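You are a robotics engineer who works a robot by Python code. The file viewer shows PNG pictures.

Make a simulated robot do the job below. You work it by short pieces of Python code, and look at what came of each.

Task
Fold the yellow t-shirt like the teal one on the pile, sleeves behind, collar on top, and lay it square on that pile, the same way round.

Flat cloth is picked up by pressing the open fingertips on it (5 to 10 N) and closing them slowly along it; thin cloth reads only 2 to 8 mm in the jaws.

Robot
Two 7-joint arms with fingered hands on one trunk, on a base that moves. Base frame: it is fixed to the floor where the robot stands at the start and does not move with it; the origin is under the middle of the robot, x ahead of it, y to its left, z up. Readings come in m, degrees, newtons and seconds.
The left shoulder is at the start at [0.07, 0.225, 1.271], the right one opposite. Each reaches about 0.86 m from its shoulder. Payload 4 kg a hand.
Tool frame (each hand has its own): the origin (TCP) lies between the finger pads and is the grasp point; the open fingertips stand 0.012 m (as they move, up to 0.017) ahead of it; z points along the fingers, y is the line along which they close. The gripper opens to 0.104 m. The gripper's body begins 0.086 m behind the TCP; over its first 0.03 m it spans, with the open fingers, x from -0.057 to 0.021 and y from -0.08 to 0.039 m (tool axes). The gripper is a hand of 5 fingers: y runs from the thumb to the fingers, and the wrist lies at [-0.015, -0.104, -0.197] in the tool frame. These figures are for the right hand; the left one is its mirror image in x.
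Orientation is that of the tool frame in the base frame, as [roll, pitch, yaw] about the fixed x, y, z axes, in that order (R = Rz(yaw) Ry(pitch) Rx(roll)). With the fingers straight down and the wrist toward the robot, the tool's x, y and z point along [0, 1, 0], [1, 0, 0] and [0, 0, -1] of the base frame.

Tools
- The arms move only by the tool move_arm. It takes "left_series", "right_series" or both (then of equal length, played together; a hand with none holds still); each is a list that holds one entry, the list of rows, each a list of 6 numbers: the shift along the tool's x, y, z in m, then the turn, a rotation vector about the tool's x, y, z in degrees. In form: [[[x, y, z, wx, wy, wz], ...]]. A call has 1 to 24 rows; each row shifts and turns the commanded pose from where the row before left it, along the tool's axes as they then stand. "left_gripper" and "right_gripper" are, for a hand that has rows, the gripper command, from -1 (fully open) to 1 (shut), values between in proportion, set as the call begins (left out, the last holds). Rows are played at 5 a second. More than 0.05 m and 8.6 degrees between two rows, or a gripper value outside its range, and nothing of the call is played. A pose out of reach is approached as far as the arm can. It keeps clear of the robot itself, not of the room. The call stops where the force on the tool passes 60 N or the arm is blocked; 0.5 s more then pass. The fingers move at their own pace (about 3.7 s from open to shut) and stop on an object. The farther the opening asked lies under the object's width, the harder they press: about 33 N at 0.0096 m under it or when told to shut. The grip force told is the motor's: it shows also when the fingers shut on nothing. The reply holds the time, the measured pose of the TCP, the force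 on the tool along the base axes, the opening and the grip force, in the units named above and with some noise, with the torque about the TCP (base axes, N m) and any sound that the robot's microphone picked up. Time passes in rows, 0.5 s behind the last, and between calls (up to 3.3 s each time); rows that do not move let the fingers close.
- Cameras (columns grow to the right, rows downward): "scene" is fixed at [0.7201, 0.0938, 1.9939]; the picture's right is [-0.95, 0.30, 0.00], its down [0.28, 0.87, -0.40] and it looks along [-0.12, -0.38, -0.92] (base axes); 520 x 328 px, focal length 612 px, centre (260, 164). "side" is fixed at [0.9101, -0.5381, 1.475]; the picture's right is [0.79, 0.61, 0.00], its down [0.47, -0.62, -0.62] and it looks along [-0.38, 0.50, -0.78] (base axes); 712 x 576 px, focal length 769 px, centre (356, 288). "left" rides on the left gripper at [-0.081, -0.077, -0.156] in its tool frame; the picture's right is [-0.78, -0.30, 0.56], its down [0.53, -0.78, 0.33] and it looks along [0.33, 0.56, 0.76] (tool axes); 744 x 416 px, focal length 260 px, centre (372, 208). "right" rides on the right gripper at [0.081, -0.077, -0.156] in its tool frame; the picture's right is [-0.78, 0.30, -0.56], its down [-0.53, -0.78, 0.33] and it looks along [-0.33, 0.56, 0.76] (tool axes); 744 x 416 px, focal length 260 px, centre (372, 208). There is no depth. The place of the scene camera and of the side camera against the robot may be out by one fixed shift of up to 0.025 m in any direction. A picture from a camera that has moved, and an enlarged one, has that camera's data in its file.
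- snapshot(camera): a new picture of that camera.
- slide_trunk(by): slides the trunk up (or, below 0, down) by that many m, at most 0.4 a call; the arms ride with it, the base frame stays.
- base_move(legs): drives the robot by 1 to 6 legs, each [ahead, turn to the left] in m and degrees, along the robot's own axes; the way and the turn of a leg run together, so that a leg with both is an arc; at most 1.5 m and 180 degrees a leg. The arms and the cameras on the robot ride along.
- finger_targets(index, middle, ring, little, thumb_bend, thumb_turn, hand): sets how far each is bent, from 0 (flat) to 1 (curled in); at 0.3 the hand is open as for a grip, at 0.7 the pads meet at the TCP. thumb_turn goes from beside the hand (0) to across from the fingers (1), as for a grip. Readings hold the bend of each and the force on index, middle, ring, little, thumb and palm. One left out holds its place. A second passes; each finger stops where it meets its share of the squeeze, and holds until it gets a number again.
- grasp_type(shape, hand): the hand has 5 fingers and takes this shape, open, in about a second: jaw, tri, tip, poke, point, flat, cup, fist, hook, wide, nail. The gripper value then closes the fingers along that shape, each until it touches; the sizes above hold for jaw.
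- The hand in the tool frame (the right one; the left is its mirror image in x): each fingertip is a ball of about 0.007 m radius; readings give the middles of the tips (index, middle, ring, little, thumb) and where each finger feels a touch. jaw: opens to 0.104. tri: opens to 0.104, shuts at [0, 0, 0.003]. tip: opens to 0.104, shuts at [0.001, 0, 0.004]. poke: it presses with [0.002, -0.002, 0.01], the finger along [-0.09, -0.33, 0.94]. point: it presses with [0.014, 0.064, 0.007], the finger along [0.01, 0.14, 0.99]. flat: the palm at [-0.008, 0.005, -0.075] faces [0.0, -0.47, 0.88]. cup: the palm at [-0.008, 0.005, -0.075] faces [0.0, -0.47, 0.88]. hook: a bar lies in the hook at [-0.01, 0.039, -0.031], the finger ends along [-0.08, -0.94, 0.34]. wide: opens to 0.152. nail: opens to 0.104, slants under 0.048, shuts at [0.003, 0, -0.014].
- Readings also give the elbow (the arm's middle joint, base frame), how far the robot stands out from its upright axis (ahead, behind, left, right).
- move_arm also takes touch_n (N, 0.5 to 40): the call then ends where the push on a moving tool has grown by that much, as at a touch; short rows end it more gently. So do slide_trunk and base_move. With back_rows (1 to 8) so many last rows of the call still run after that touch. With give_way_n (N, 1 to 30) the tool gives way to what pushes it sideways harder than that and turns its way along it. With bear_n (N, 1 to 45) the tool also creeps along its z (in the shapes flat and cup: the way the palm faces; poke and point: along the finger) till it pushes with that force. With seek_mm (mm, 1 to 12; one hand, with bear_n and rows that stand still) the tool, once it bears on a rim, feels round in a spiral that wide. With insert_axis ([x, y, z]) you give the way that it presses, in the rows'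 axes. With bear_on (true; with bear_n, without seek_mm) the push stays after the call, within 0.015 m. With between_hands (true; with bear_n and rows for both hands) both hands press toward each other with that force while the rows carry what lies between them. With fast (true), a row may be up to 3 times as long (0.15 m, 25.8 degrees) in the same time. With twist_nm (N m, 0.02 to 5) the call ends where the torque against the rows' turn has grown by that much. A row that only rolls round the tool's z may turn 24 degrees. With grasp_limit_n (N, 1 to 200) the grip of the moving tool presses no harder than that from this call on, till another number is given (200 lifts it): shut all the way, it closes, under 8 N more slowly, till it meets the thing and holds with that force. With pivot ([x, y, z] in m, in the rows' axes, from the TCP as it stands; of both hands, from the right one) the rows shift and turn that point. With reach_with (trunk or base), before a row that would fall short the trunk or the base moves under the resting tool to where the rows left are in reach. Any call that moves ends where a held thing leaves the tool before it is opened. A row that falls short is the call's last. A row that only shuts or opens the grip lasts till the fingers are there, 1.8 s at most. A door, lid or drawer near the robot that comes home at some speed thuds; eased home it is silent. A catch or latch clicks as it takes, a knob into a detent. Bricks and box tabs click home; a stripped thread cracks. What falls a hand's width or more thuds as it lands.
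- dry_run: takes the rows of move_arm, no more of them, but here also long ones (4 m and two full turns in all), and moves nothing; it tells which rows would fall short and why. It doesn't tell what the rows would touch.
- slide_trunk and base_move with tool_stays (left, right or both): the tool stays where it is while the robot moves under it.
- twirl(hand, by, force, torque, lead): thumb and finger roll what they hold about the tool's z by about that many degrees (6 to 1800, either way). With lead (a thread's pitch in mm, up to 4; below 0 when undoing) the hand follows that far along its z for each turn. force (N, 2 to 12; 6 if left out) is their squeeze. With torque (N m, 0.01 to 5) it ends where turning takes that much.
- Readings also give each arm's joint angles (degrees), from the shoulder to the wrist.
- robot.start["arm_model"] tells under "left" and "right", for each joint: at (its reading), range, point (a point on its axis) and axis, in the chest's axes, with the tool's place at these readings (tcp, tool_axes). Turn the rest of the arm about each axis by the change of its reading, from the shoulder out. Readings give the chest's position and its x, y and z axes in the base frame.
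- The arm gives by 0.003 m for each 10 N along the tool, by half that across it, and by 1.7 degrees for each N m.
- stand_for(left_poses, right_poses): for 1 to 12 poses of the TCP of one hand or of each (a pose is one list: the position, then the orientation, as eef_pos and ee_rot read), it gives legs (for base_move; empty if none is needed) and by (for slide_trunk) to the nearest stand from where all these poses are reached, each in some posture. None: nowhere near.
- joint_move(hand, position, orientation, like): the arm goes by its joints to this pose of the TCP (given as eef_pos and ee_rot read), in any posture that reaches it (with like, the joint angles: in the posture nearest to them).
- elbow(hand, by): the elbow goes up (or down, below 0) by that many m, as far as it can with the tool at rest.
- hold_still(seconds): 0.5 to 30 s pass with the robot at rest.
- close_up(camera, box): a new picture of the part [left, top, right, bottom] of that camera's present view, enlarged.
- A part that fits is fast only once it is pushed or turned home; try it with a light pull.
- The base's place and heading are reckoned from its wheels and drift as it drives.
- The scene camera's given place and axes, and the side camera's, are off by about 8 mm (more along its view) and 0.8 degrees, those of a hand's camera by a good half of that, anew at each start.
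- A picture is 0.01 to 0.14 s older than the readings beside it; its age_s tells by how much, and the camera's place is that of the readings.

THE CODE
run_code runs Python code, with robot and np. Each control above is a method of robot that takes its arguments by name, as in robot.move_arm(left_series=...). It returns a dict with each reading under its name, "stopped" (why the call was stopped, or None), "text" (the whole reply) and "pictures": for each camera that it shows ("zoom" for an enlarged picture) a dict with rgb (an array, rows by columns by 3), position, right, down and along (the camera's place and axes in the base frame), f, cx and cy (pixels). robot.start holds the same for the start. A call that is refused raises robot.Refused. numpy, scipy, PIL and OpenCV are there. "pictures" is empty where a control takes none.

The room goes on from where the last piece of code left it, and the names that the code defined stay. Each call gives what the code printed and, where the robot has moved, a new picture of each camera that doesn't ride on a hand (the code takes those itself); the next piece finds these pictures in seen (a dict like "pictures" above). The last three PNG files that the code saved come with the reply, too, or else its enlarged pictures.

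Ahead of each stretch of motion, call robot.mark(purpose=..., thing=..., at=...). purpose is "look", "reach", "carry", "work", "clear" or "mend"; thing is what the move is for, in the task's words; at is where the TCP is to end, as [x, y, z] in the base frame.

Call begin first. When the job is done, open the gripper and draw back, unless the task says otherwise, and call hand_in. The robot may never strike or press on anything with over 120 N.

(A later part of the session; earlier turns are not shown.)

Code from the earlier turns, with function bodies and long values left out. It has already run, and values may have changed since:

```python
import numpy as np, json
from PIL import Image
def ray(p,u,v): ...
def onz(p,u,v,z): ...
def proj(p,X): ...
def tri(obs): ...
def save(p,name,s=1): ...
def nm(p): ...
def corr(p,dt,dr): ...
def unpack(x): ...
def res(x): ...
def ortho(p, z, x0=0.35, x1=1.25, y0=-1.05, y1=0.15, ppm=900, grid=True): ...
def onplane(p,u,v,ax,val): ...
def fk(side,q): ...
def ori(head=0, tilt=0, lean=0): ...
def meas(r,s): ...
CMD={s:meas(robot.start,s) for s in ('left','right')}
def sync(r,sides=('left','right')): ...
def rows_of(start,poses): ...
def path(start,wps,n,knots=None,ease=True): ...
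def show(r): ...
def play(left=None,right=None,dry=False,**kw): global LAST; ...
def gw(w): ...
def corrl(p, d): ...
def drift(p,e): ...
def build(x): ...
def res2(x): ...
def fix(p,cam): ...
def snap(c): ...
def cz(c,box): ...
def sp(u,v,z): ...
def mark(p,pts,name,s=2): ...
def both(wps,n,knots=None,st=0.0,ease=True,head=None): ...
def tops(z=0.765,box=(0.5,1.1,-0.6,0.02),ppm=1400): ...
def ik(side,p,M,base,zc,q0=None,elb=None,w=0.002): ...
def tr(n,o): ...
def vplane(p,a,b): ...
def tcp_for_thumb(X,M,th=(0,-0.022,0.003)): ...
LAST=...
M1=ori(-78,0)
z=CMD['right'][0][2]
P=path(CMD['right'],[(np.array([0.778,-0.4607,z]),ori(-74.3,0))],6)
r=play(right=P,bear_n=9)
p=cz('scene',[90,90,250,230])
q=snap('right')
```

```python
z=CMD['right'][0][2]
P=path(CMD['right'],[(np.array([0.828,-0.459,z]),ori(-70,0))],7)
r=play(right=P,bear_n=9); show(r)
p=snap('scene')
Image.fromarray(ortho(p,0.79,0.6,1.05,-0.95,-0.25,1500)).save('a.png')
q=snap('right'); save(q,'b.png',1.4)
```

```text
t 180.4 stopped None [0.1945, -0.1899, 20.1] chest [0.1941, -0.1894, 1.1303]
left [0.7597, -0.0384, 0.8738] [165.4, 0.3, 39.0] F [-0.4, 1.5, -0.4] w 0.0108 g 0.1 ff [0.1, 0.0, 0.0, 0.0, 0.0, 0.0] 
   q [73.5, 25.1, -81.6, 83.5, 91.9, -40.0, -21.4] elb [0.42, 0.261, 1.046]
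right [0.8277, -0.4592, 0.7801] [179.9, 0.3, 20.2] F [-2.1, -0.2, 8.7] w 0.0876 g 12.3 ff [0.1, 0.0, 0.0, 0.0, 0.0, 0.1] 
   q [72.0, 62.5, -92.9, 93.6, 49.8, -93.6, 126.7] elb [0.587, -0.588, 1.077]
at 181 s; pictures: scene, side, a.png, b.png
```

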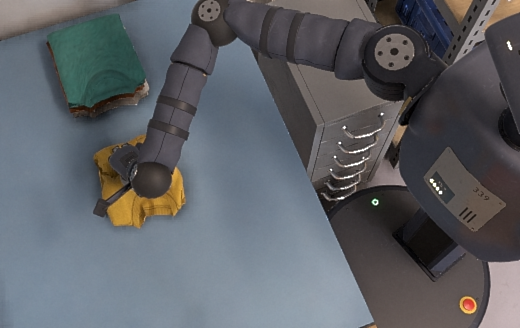

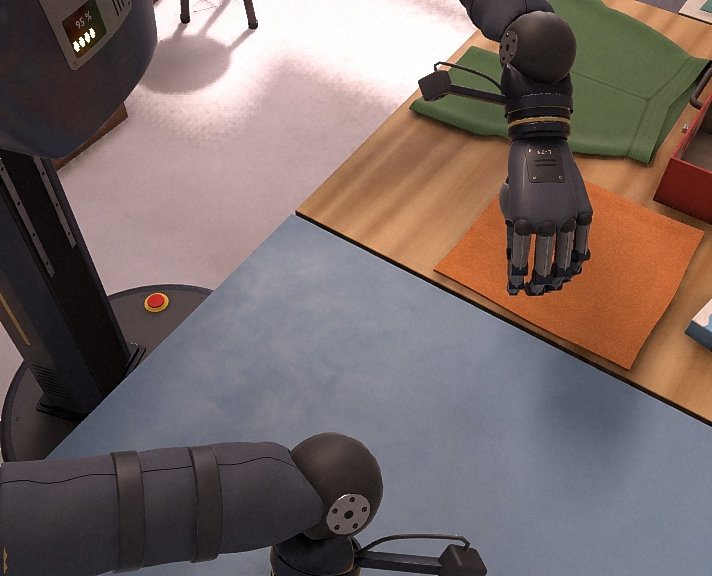

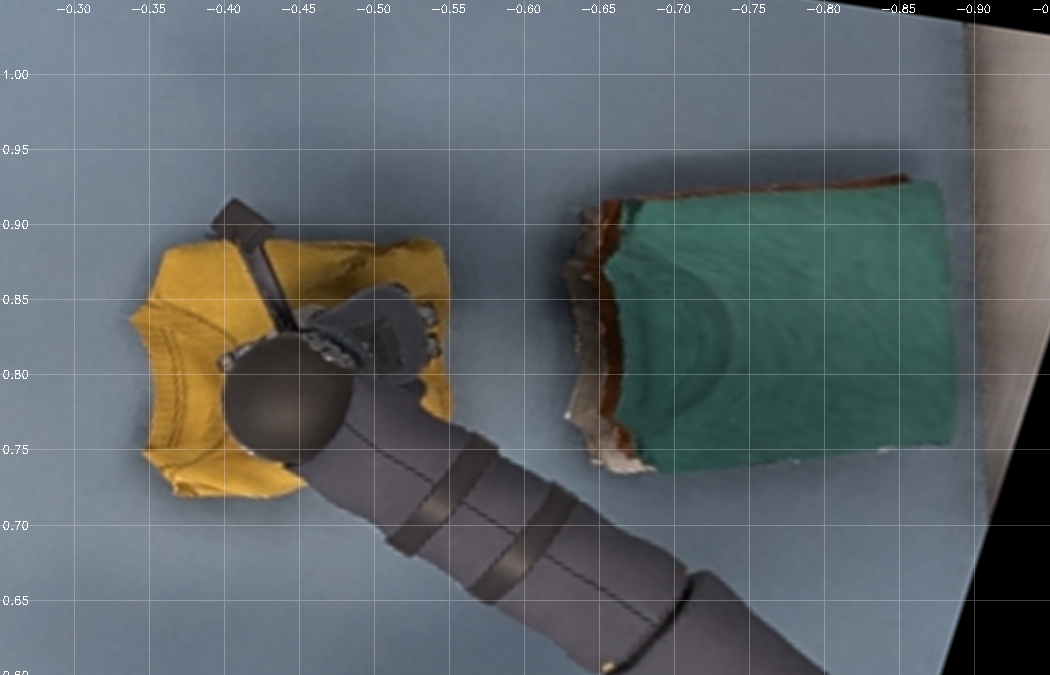

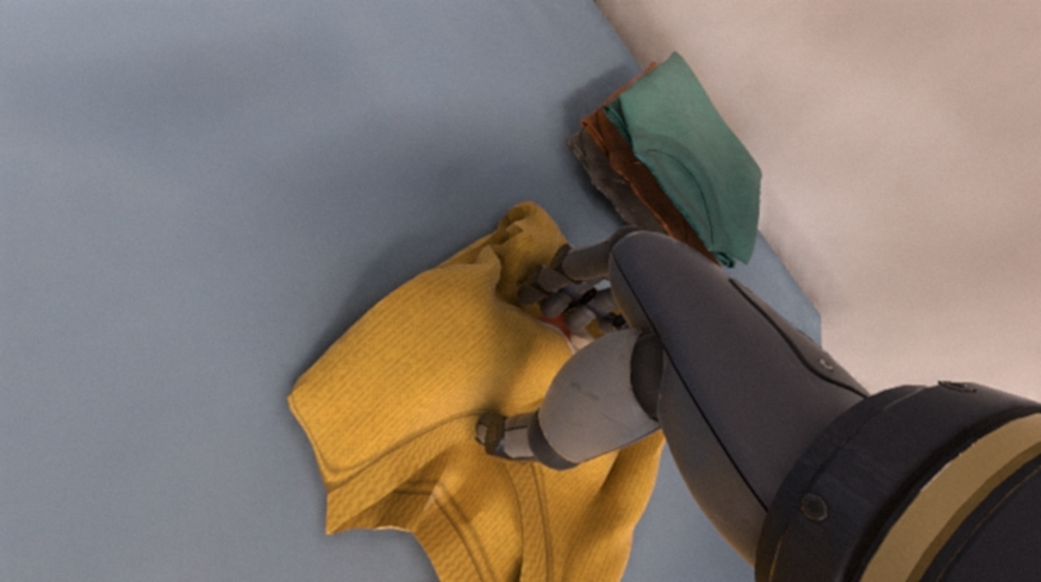

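```python
robot.mark(purpose='reach',thing='folded end of the yellow t-shirt',at=[0.817,-0.548,0.845])
p0=CMD['right'][0]
P=path(CMD['right'],[(p0+[0,0,0.035],ori(-70,0)),(np.array([0.823,-0.49,0.85]),ori(-75,-2)),(np.array([0.817,-0.552,0.85]),ori(-85,-7.5))],10)
d=play(right=P,dry=True)
r=play(right=P); show(r)
p=cz('scene',[20,0,260,240]); save(p,'c.png',1.5)
Image.fromarray(ortho(p,0.79,0.65,1.0,-0.92,-0.3,1700)).save('a.png')
q=snap('right'); save(q,'b.png',1.4)
```

```text
right_series max step 0.02 2.9
every row is in reach
right 
t 182.2 stopped stopped in row 4 (right hand): the held thing left the tool; the commanded pose is now the measured one [0.1945, -0.1899, 20.1] chest [0.1949, -0.1902, 1.1303]
left [0.7603, -0.039, 0.8737] [165.4, 0.3, 39.0] F [-0.9, 1.3, -0.9] w 0.0108 g 0.0 ff [0.0, 0.0, 0.0, 0.1, 0.1, 0.1] 
   q [73.5, 25.1, -81.6, 83.5, 91.9, -40.0, -21.4] elb [0.42, 0.261, 1.046]
right [0.8264, -0.4695, 0.833] [-178.3, -0.3, 17.9] F [-0.1, 1.3, 1.5] w 0.086 g 0.1 ff [0.0, 0.0, 0.0, 0.0, 0.1, 0.0] 
   q [75.9, 66.6, -88.8, 97.1, 53.5, -98.9, 123.9] elb [0.575, -0.605, 1.094]
at 182 s; pictures: scene, side, c.png, a.png, b.png
```

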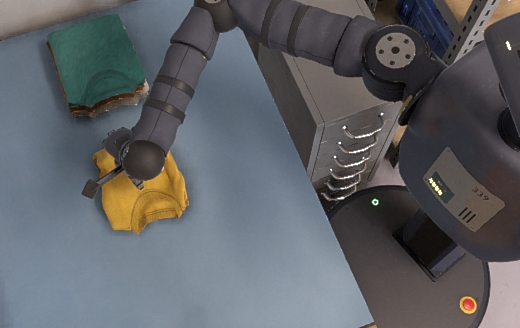

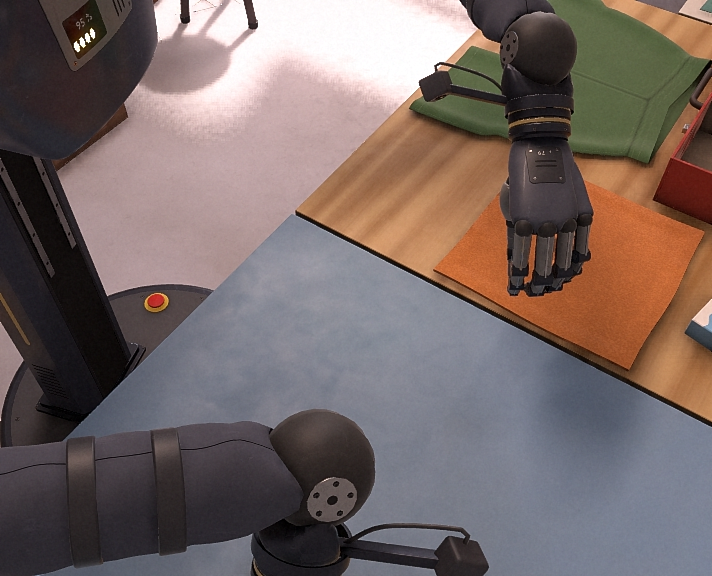

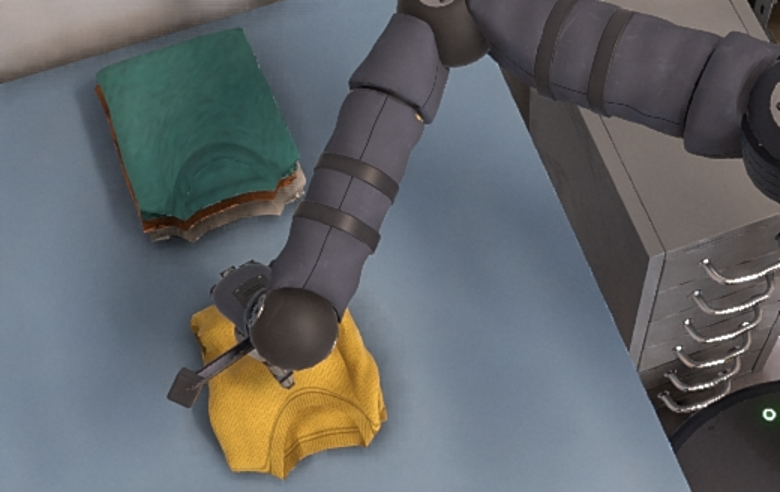

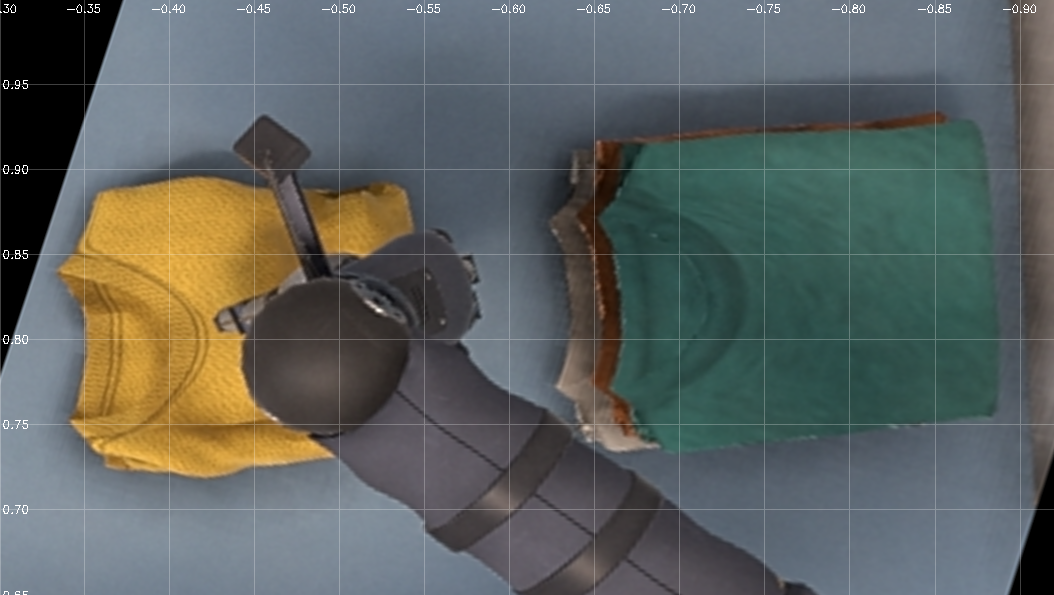

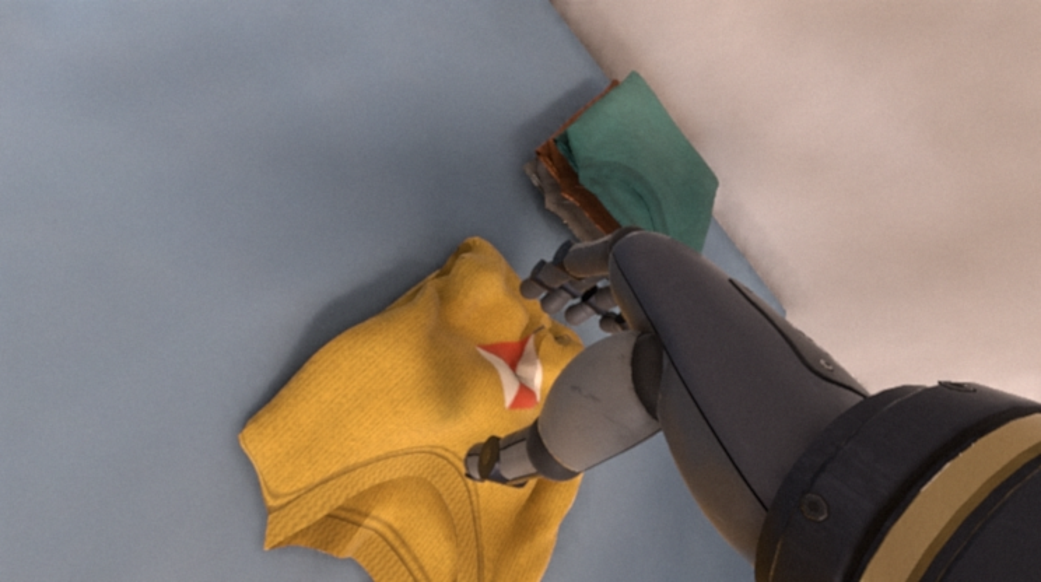

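```python
P=path(CMD['right'],[(np.array([0.822,-0.51,0.85]),ori(-78,-4)),(np.array([0.817,-0.560,0.85]),ori(-85,-7.5))],6)
r=play(right=P); show(r)
p=cz('scene',[60,100,220,250]); save(p,'c.png',2)
q=snap('right'); save(q,'b.png',1.4)
Image.fromarray(ortho(q,0.785,0.68,0.95,-0.65,-0.3,2800)).save('a.png')
```

```text
t 183.9 stopped None [0.1945, -0.1899, 20.1] chest [0.1953, -0.19, 1.1303]
left [0.7606, -0.0389, 0.8732] [165.5, 0.3, 39.0] F [-0.7, 1.3, -0.4] w 0.0108 g 0.1 ff [0.1, 0.0, 0.0, 0.0, 0.1, 0.0] 
   q [73.4, 25.1, -81.6, 83.5, 91.9, -40.0, -21.4] elb [0.42, 0.261, 1.046]
right [0.8173, -0.5605, 0.8495] [-172.5, 0.1, 5.1] F [0.4, 0.7, 2.4] w 0.0862 g 0.1 ff [0.0, 0.0, 0.0, 0.1, 0.1, 0.0] 
   q [75.1, 76.7, -84.5, 91.5, 60.9, -96.3, 120.4] elb [0.533, -0.643, 1.108]
at 184 s; pictures: scene, side, c.png, b.png, a.png
```

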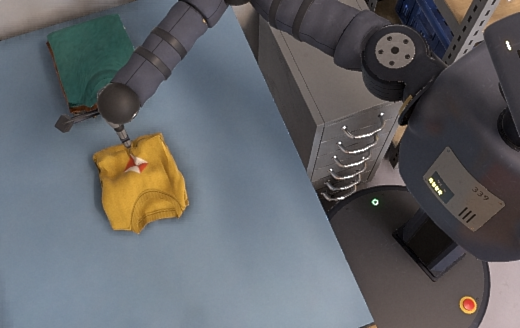

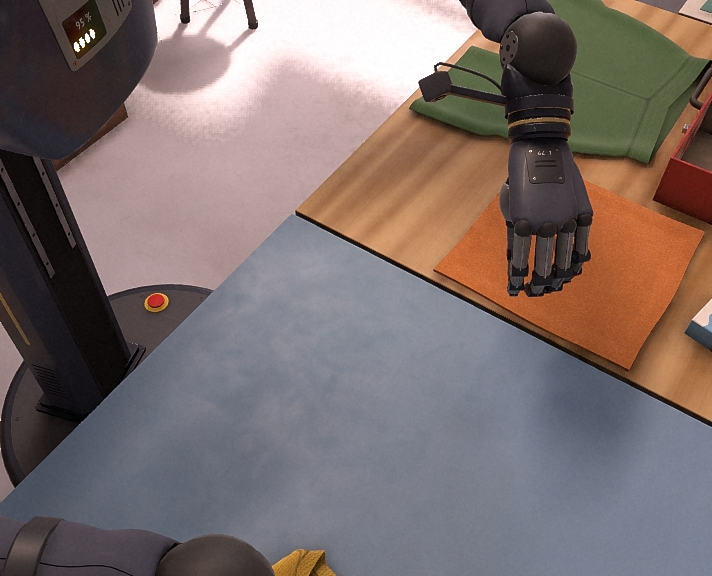

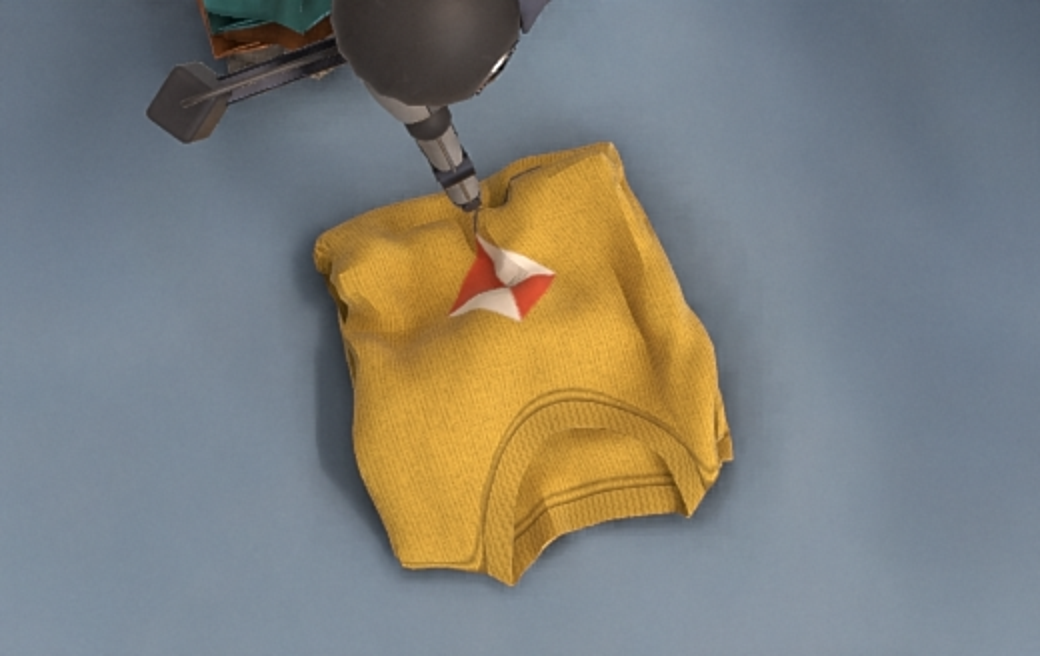

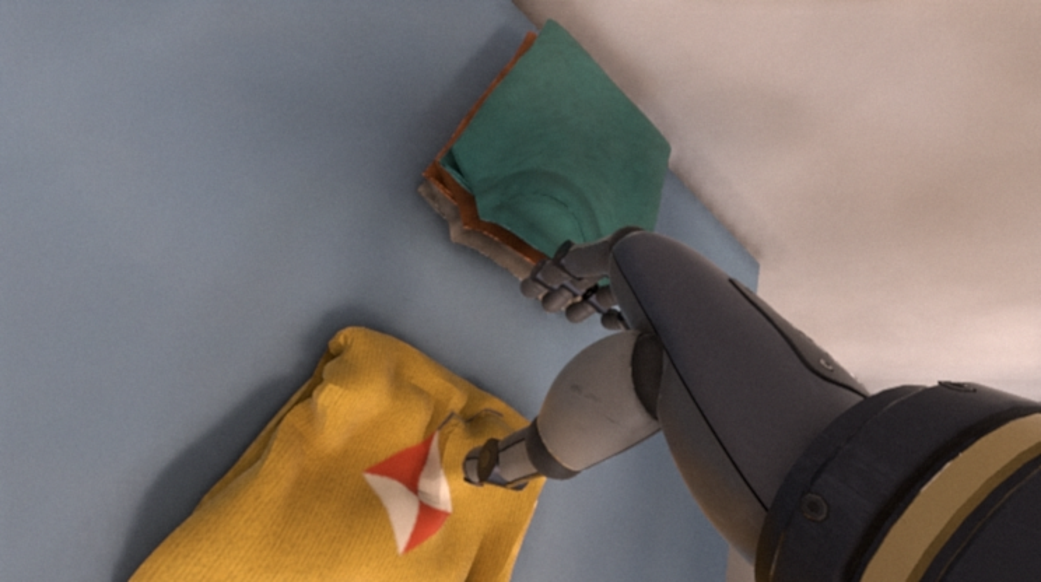

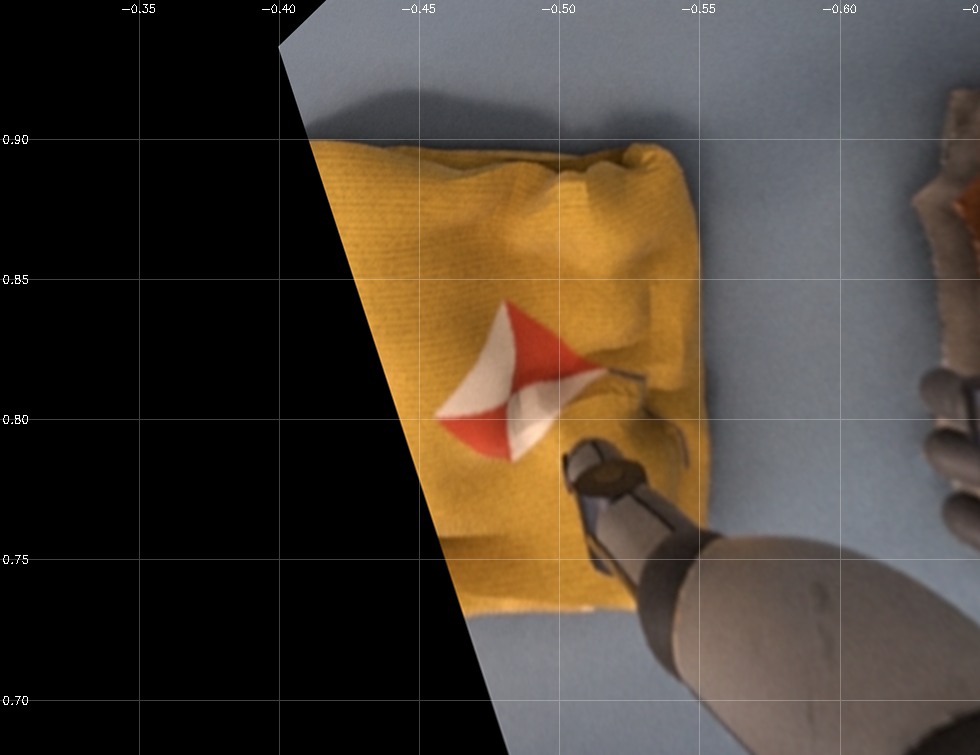

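```python
print([k for k in LAST.keys()])
for k in LAST:
    if k.startswith('right') and ('tip' in k or 'bend' in k or 'touch' in k): print(k,LAST[k])
print(robot.start['text'][:1500])
```

```text
['stopped', 'text', 'clock', 'left_eef_pos', 'left_ee_rot', 'left_ft_force', 'left_ft_torque', 'left_gripper_width', 'left_grip_force', 'left_shape', 'left_bend', 'left_finger forces', 'left_fingertips', 'left_joint angles', 'left_elbow', 'right_eef_pos', 'right_ee_rot', 'right_ft_force', 'right_ft_torque', 'right_gripper_width', 'right_grip_force', 'right_shape', 'right_bend', 'right_finger forces', 'right_fingertips', 'right_joint angles', 'right_elbow', "right joints allow a turn about the tool's z of", 'trunk travel left (down, up)', 'robot x, y, heading', 'stands out', 'chest position', 'chest axes', 'stops so far', 'pictures']
right_bend [0.37, 0.38, 0.37, 0.4, 0.37, 0.98]
right_fingertips [[0.0064, 0.0493, 0.0037], [-0.0108, 0.0494, 0.005], [-0.0269, 0.0499, 0.0007], [-0.0418, 0.0489, -0.0149], [-0.001, -0.0497, 0.0024]]
clock: 0.0
left_eef_pos: [0.5705, 0.0728, 0.9892]
left_ee_rot: [-180.0, 0.0, 90.0]
left_ft_force: [0.0, 0.0, 0.0]
left_ft_torque: [0.0, 0.0, 0.0]
left_gripper_width: 0.1036
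left_grip_force: 0.0
left_shape: jaw
left_bend: [0.3, 0.3, 0.3, 0.3, 0.3, 0.97]
left_finger forces: [0.1, 0.0, 0.1, 0.0, 0.0, 0.0]
left_fingertips: [[-0.0056, 0.0572, 0.0035], [0.0113, 0.0582, 0.0032], [0.0282, 0.0606, -0.0002], [0.0426, 0.0572, -0.0191], [-0.0003, -0.0585, 0.0021]]
left_joint angles: [34.1, 5.9, -30.7, 103.6, 3.6, -98.1, 31.5]
left_elbow: [0.269, 0.249, 1.008]
right_eef_pos: [0.3497, -0.3966, 1.0229]
right_ee_rot: [180.0, 0.0, 90.0]
right_ft_force: [0.0, 0.0, 0.0]
right_ft_torque: [0.0, 0.0, 0.0]
right_gripper_width: 0.1036
right_grip_force: 0.0
right_shape: jaw
right_bend: [0.3, 0.3, 0.3, 0.3, 0.3, 0.97]
right_finger forces: [0.0, 0.1, 0.0, 0.0, 0.1, 0.1]
right_fingertips: [[0.0062, 0.0583, 0.003], [-0.0111, 0.0592, 0.0044], [-0.0275, 0.0596, 0.0], [-0.0431, 0.057, -0.0189], [0.0001, -0.0586, 0.0019]]
right_joint angles: [-32.1, 49.0, 42.3, 139.3, 57.0, -81.1, 16.7]
right_elbow: [-0.027, -0.483, 1.089]
trunk travel left (down, up): [-0.766, 0.174]
robot x, y, heading: [0.0009, -0.0002, -0.1]
stands out: [0.65, 0.27, 0.31, 0.56]
chest position: [0.0002, -0.0002, 1.2714]
chest axes: [[1.0, 0.0, -0.0001], [0.0, 1.0, 0.0001], [0.0001, -0.0001, 1.0]]
at 184 s; pictures: none, as the robot has not moved
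```

```python
def tips(r,s='right'):
    p,M=meas(r,s); return (p+np.array(r[s+'_fingertips'])@M.T).round(4)
TH=np.array([0.8155,-0.518,0.7795])
M=ori(-85,-8)
T=tcp_for_thumb(TH,M,(0,-0.030,0.0035)); print(T)
robot.mark(purpose='reach',thing='folded end of the yellow t-shirt',at=[float(v) for v in T.round(3)])
P=path(CMD['right'],[(T+[0,-0.002,0.035],M),(T,M)],9)
r=play(right=P,right_gripper=gw(0.046)); show(r); print(tips(r))
q=snap('right'); save(q,'b.png',1.4)
p=cz('scene',[60,100,220,250]); save(p,'c.png',2)
```

```text
[ 0.81813168 -0.54808025  0.77879075]
t 186.1 stopped None [0.1945, -0.1899, 20.1] chest [0.1954, -0.1899, 1.1303]
left [0.7606, -0.0388, 0.8732] [165.5, 0.3, 39.0] F [-0.8, 1.4, -0.6] w 0.0108 g 0.0 ff [0.1, 0.1, 0.0, 0.0, 0.0, 0.0] 
   q [73.5, 25.1, -81.6, 83.5, 91.9, -40.0, -21.4] elb [0.42, 0.261, 1.046]
right [0.8183, -0.548, 0.7786] [-172.1, -0.1, 5.1] F [-0.8, -0.1, 2.4] w 0.0456 g 0.1 ff [0.0, 0.1, 0.0, 0.0, 0.0, 0.0] 
   q [67.6, 72.6, -86.4, 87.8, 59.1, -88.0, 125.3] elb [0.546, -0.63, 1.087]
[[ 0.8266 -0.5759  0.7702]
 [ 0.8093 -0.5782  0.7709]
 [ 0.794  -0.5812  0.7746]
 [ 0.7795 -0.5859  0.7858]
 [ 0.8151 -0.5169  0.7799]]
at 186 s; pictures: scene, side, b.png, c.png
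```

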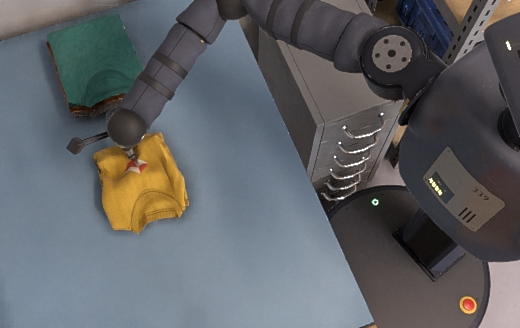

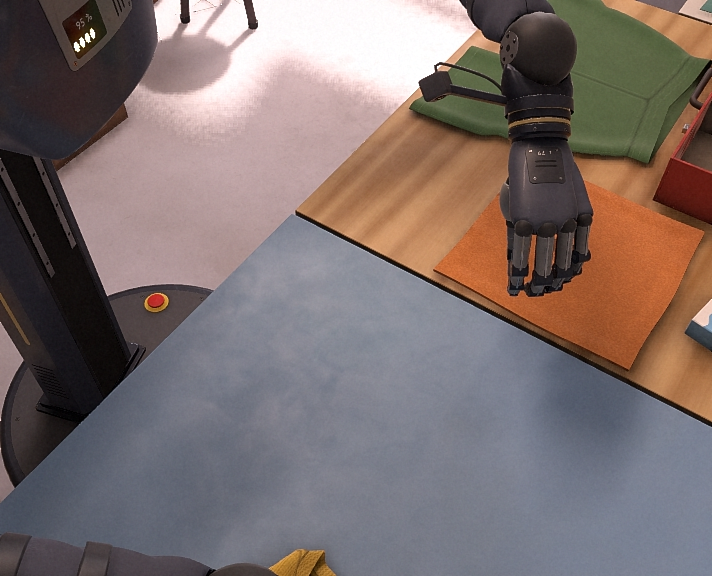

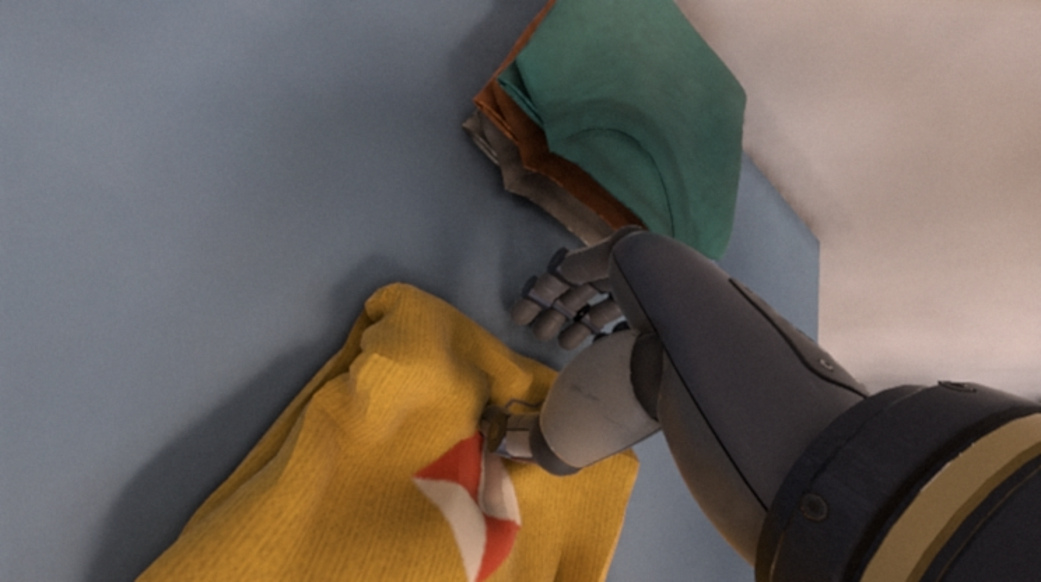

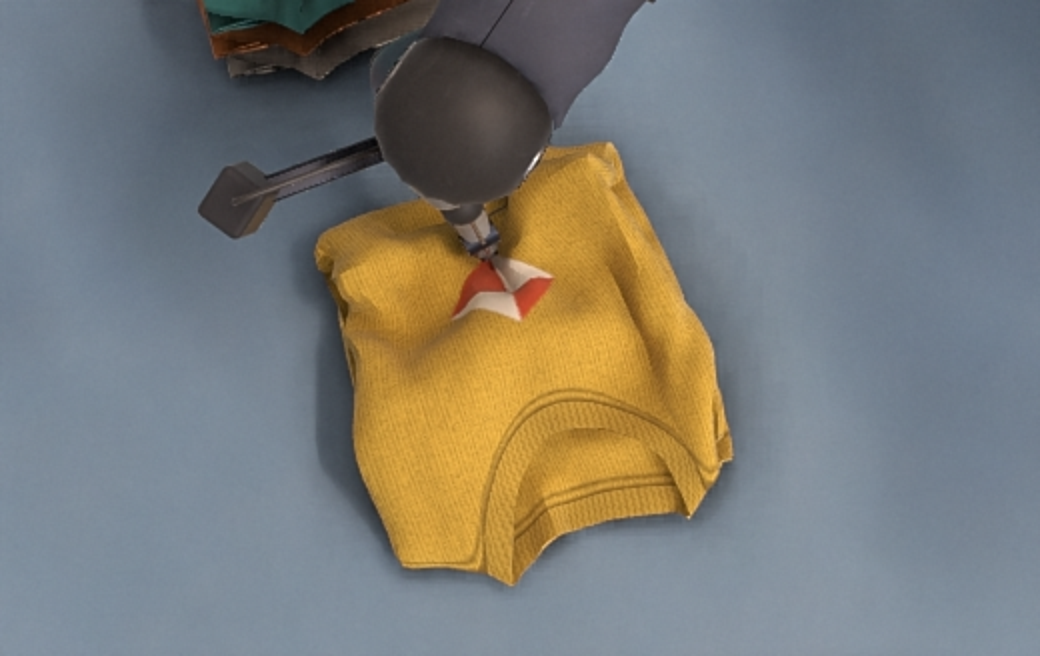

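```python
robot.mark(purpose='work',thing='folded end of the yellow t-shirt',at=[0.817,-0.528,0.773])
TH=np.array([0.8153,-0.5175,0.7750])
M=ori(-85,-5.5,-1.0)
T=tcp_for_thumb(TH,M,(0,-0.022,0.0035)); print(T, T+M@[0.0064,0.022,0.0048], T+M@[-0.011,0.022,0.0045])
P=path(CMD['right'],[(T,M)],3)
r=play(right=P,right_gripper=gw(0.030)); show(r); print(tips(r))
q=snap('right'); save(q,'b.png',1.4)
```

```text
[ 0.81726175 -0.53964748  0.77637507] [ 0.8253852  -0.56045732  0.76937792] [ 0.80806175 -0.56200179  0.76998016]
t 187.4 stopped None [0.1945, -0.1899, 20.1] chest [0.1952, -0.1897, 1.1301]
left [0.7605, -0.0387, 0.8733] [165.4, 0.3, 39.0] F [-0.7, 1.3, -0.6] w 0.0108 g 0.1 ff [0.1, 0.1, 0.0, 0.0, 0.0, 0.0] 
   q [73.5, 25.1, -81.6, 83.5, 91.9, -40.0, -21.4] elb [0.42, 0.261, 1.046]
right [0.8176, -0.5397, 0.777] [-174.5, 0.9, 5.0] F [-0.3, -0.1, 2.5] w 0.0294 g 8.1 ff [0.0, 0.0, 0.1, 0.0, 0.1, 0.0] 
   q [70.1, 70.4, -89.9, 87.7, 58.4, -90.3, 127.2] elb [0.556, -0.622, 1.086]
[[ 0.8247 -0.5593  0.7712]
 [ 0.8078 -0.5618  0.7717]
 [ 0.7928 -0.5621  0.776 ]
 [ 0.7767 -0.5664  0.7871]
 [ 0.8155 -0.5184  0.7773]]
at 187 s; pictures: scene, side, b.png
```

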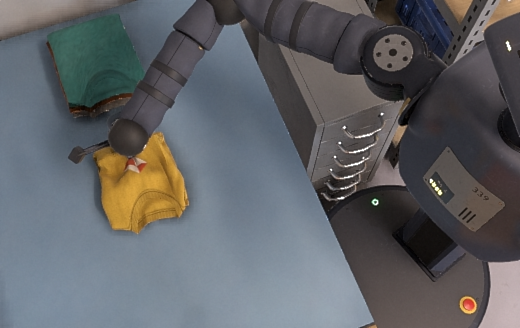

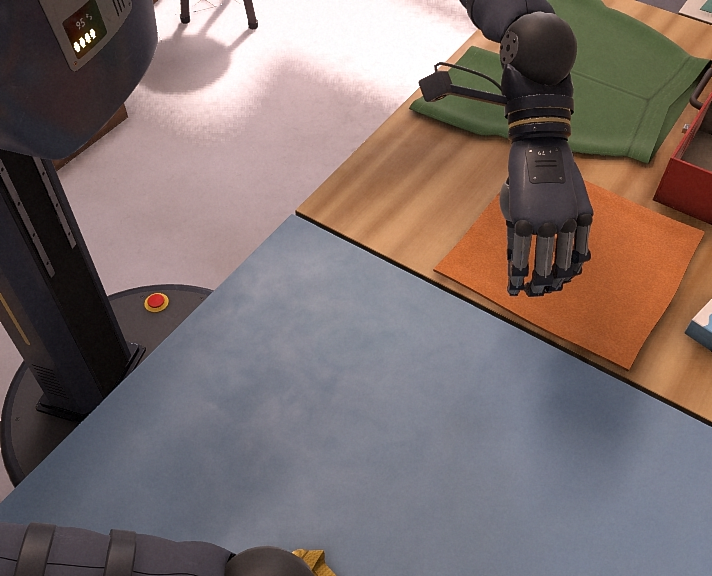

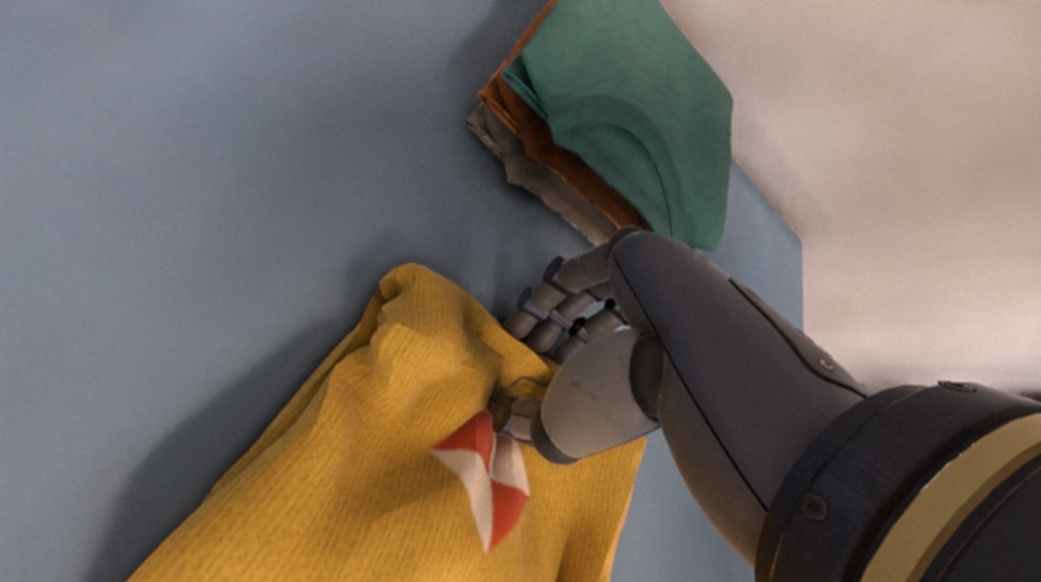

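```python
TH=np.array([0.8153,-0.518,0.7738])
M=ori(-85,-7.5,-1.0)
T=tcp_for_thumb(TH,M,(0,-0.014,0.002)); print(T, T+M@[0.0064,0.014,0.0037], T+M@[-0.011,0.014,0.0037])
P=path(CMD['right'],[(T,M)],3)
r=play(right=P,right_gripper=gw(0.014)); show(r); print(tips(r))
q=snap('right'); save(q,'b.png',1.4)
q=cz('right',[260,170,460,330]); save(q,'c.png',1.2)
```

```text
[ 0.8165352  -0.53208723  0.7739555 ] [ 0.82398197 -0.54488418  0.76834893] [ 0.80665083 -0.54640046  0.7686526 ]
t 189.1 stopped None [0.1945, -0.1899, 20.1] chest [0.195, -0.1899, 1.1302]
left [0.7604, -0.0388, 0.8733] [165.4, 0.3, 39.0] F [-0.6, 1.4, -0.5] w 0.0108 g 0.3 ff [0.0, 0.0, 0.0, 0.0, 0.1, 0.1] 
   q [73.5, 25.1, -81.6, 83.5, 91.9, -40.0, -21.4] elb [0.42, 0.261, 1.046]
right [0.8169, -0.5322, 0.7745] [-172.6, 1.0, 5.1] F [-0.9, -1.5, 3.3] w 0.01 g 2.8 ff [0.1, 0.0, 0.0, 0.0, 0.1, 0.0] 
   q [69.6, 70.3, -89.3, 87.6, 59.8, -89.4, 127.1] elb [0.556, -0.621, 1.085]
[[ 0.8229 -0.5402  0.7699]
 [ 0.806  -0.542   0.7712]
 [ 0.79   -0.5413  0.7737]
 [ 0.7749 -0.5465  0.7853]
 [ 0.8174 -0.5264  0.775 ]]
at 190 s; pictures: scene, side, b.png, c.png
```

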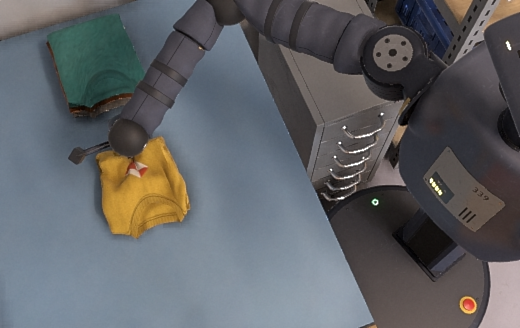

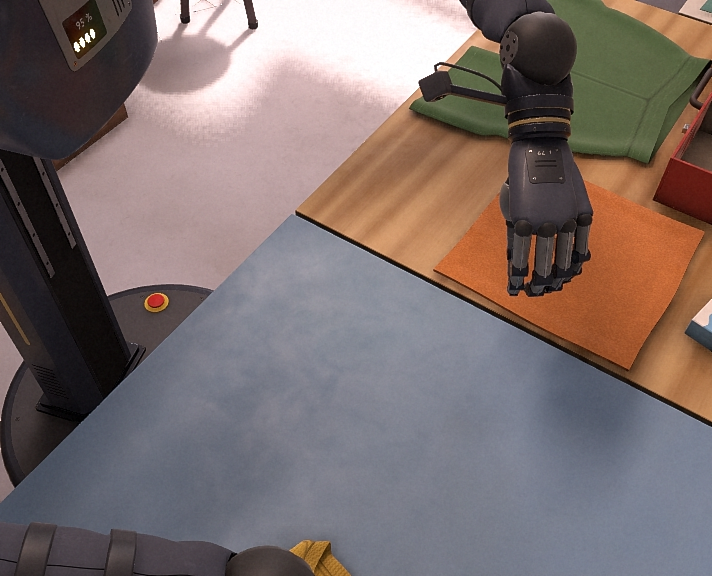

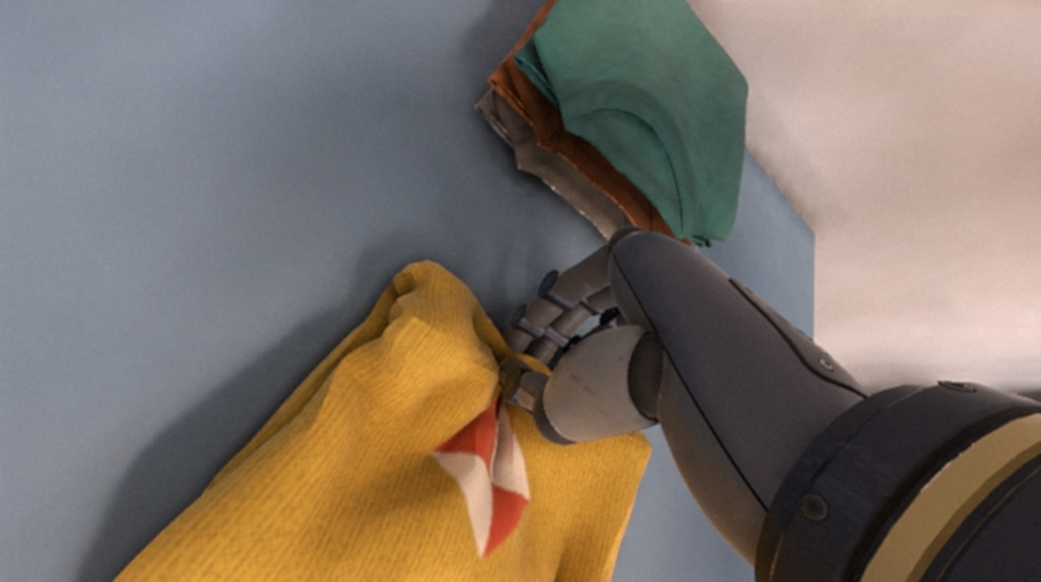

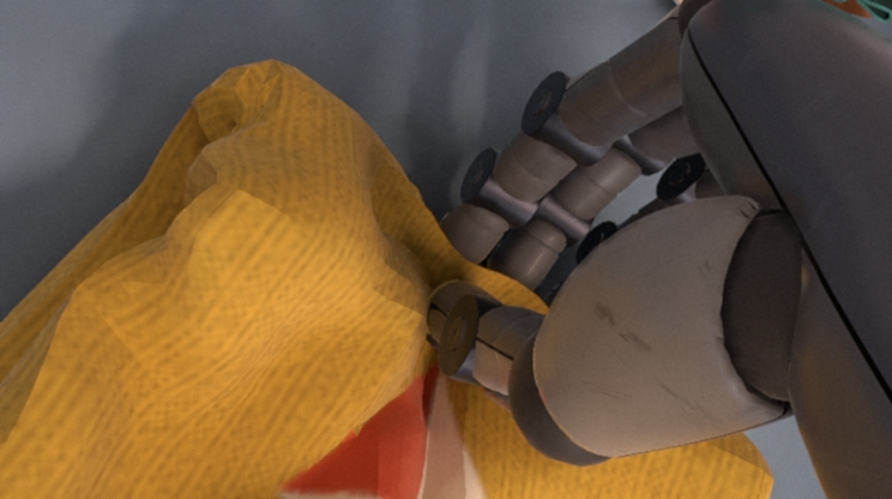

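```python
print(CMD['right'], LAST['right_fingertips'], LAST['right_bend'])
q=cz('right',[330,220,430,310]); save(q,'c.png',1.2)
p=cz('scene',[60,100,220,250]); save(p,'a.png',2)
```

```text
(array([ 0.8165352 , -0.53208723,  0.7739555 ]), array([[ 0.99604297,  0.08414079, -0.02861336],
       [ 0.08714247, -0.98787065,  0.12852144],
       [-0.01745241, -0.13050631, -0.99129386]])) [[0.0053, 0.009, 0.0034], [-0.0117, 0.0092, 0.0023], [-0.0276, 0.0068, 0.0004], [-0.0433, 0.0091, -0.0113], [0.001, -0.0058, 0.0002]] [0.7, 0.68, 0.7, 0.7, 0.67, 1.0]
at 190 s; pictures: c.png, a.png
```

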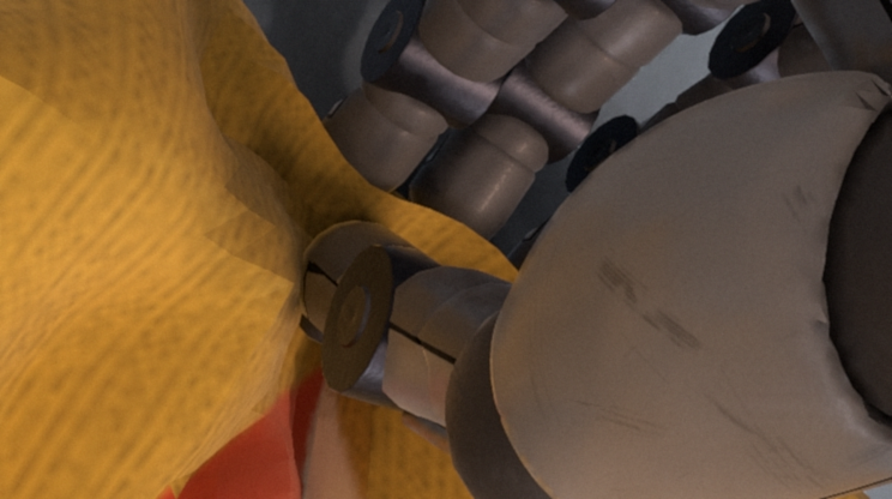

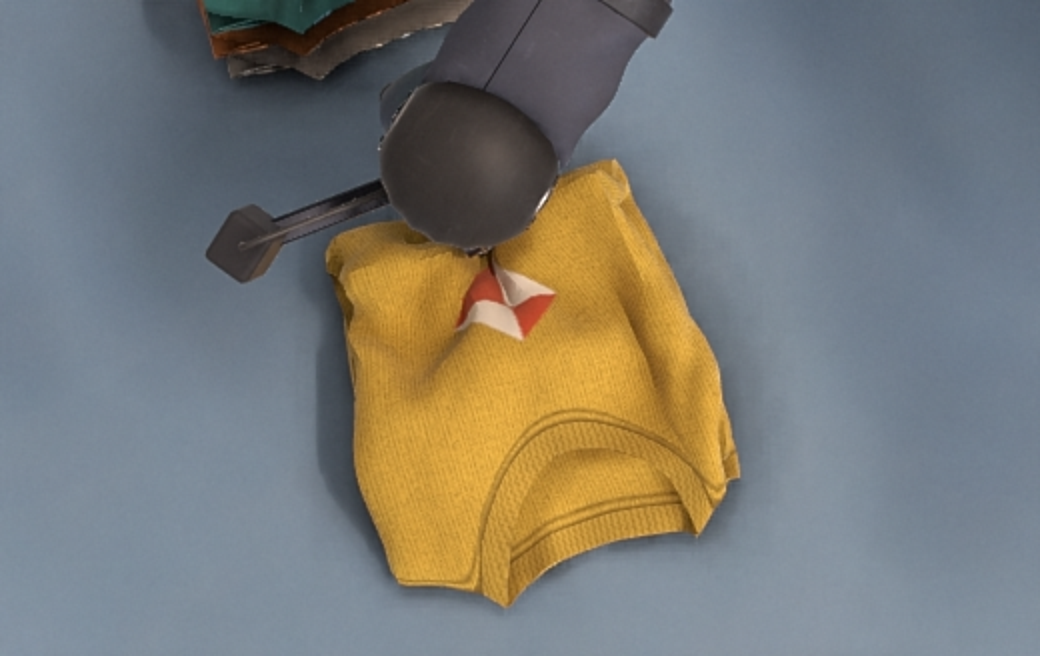

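```python
r=play(right=[CMD['right']]*2,right_gripper=1); show(r); print(tips(r))
q=cz('right',[300,190,460,320]); save(q,'c.png',1.2)
robot.mark(purpose='carry',thing='folded yellow t-shirt',at=[0.837,-0.84,0.835])
P=path(CMD['right'],[(np.array([0.8175,-0.543,0.80]),ori(-85,-14,-0.5))],5)
r=play(right=P); show(r); print(tips(r))
q=snap('right'); save(q,'b.png',1.4)
p=cz('scene',[60,100,220,250]); save(p,'a.png',2)
```

```text
t 190.7 stopped None [0.1945, -0.1899, 20.1] chest [0.195, -0.1898, 1.1301]
left [0.7604, -0.0387, 0.8734] [165.4, 0.3, 39.0] F [-0.8, 1.1, -0.4] w 0.0108 g 0.1 ff [0.0, 0.0, 0.0, 0.0, 0.0, 0.1] 
   q [73.5, 25.1, -81.6, 83.5, 91.9, -40.0, -21.4] elb [0.42, 0.261, 1.046]
right [0.8168, -0.5321, 0.7744] [-172.6, 1.0, 5.1] F [-0.9, -0.7, 3.2] w 0.0016 g 32.6 ff [0.1, 0.0, 0.0, 0.1, 0.1, 0.0] 
   q [69.6, 70.4, -89.3, 87.6, 59.8, -89.4, 127.1] elb [0.556, -0.621, 1.085]
[[ 0.824  -0.5393  0.7687]
 [ 0.8063 -0.5381  0.7713]
 [ 0.7901 -0.5367  0.7737]
 [ 0.7755 -0.541   0.7867]
 [ 0.8167 -0.5318  0.7743]]
t 192.4 stopped None [0.1945, -0.1899, 20.1] chest [0.1954, -0.19, 1.1301]
left [0.7607, -0.0388, 0.8732] [165.5, 0.3, 39.0] F [-1.2, 1.3, -0.6] w 0.0108 g 0.0 ff [0.1, 0.0, 0.0, 0.0, 0.0, 0.0] 
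   q [73.5, 25.1, -81.6, 83.5, 91.9, -40.1, -21.4] elb [0.42, 0.261, 1.046]
right [0.8177, -0.5433, 0.8] [-166.0, 0.5, 5.1] F [-0.4, -0.1, 1.4] w 0.0 g 33.3 ff [0.0, 0.0, 0.1, 0.0, 0.0, 0.1] 
   q [70.9, 75.1, -86.1, 87.9, 65.6, -87.1, 121.0] elb [0.538, -0.638, 1.097]
[[ 0.8246 -0.5505  0.7944]
 [ 0.8063 -0.5493  0.7942]
 [ 0.791  -0.5468  0.7993]
 [ 0.7763 -0.5519  0.811 ]
 [ 0.8174 -0.5431  0.8006]]
at 193 s; pictures: scene, side, c.png, b.png, a.png
```

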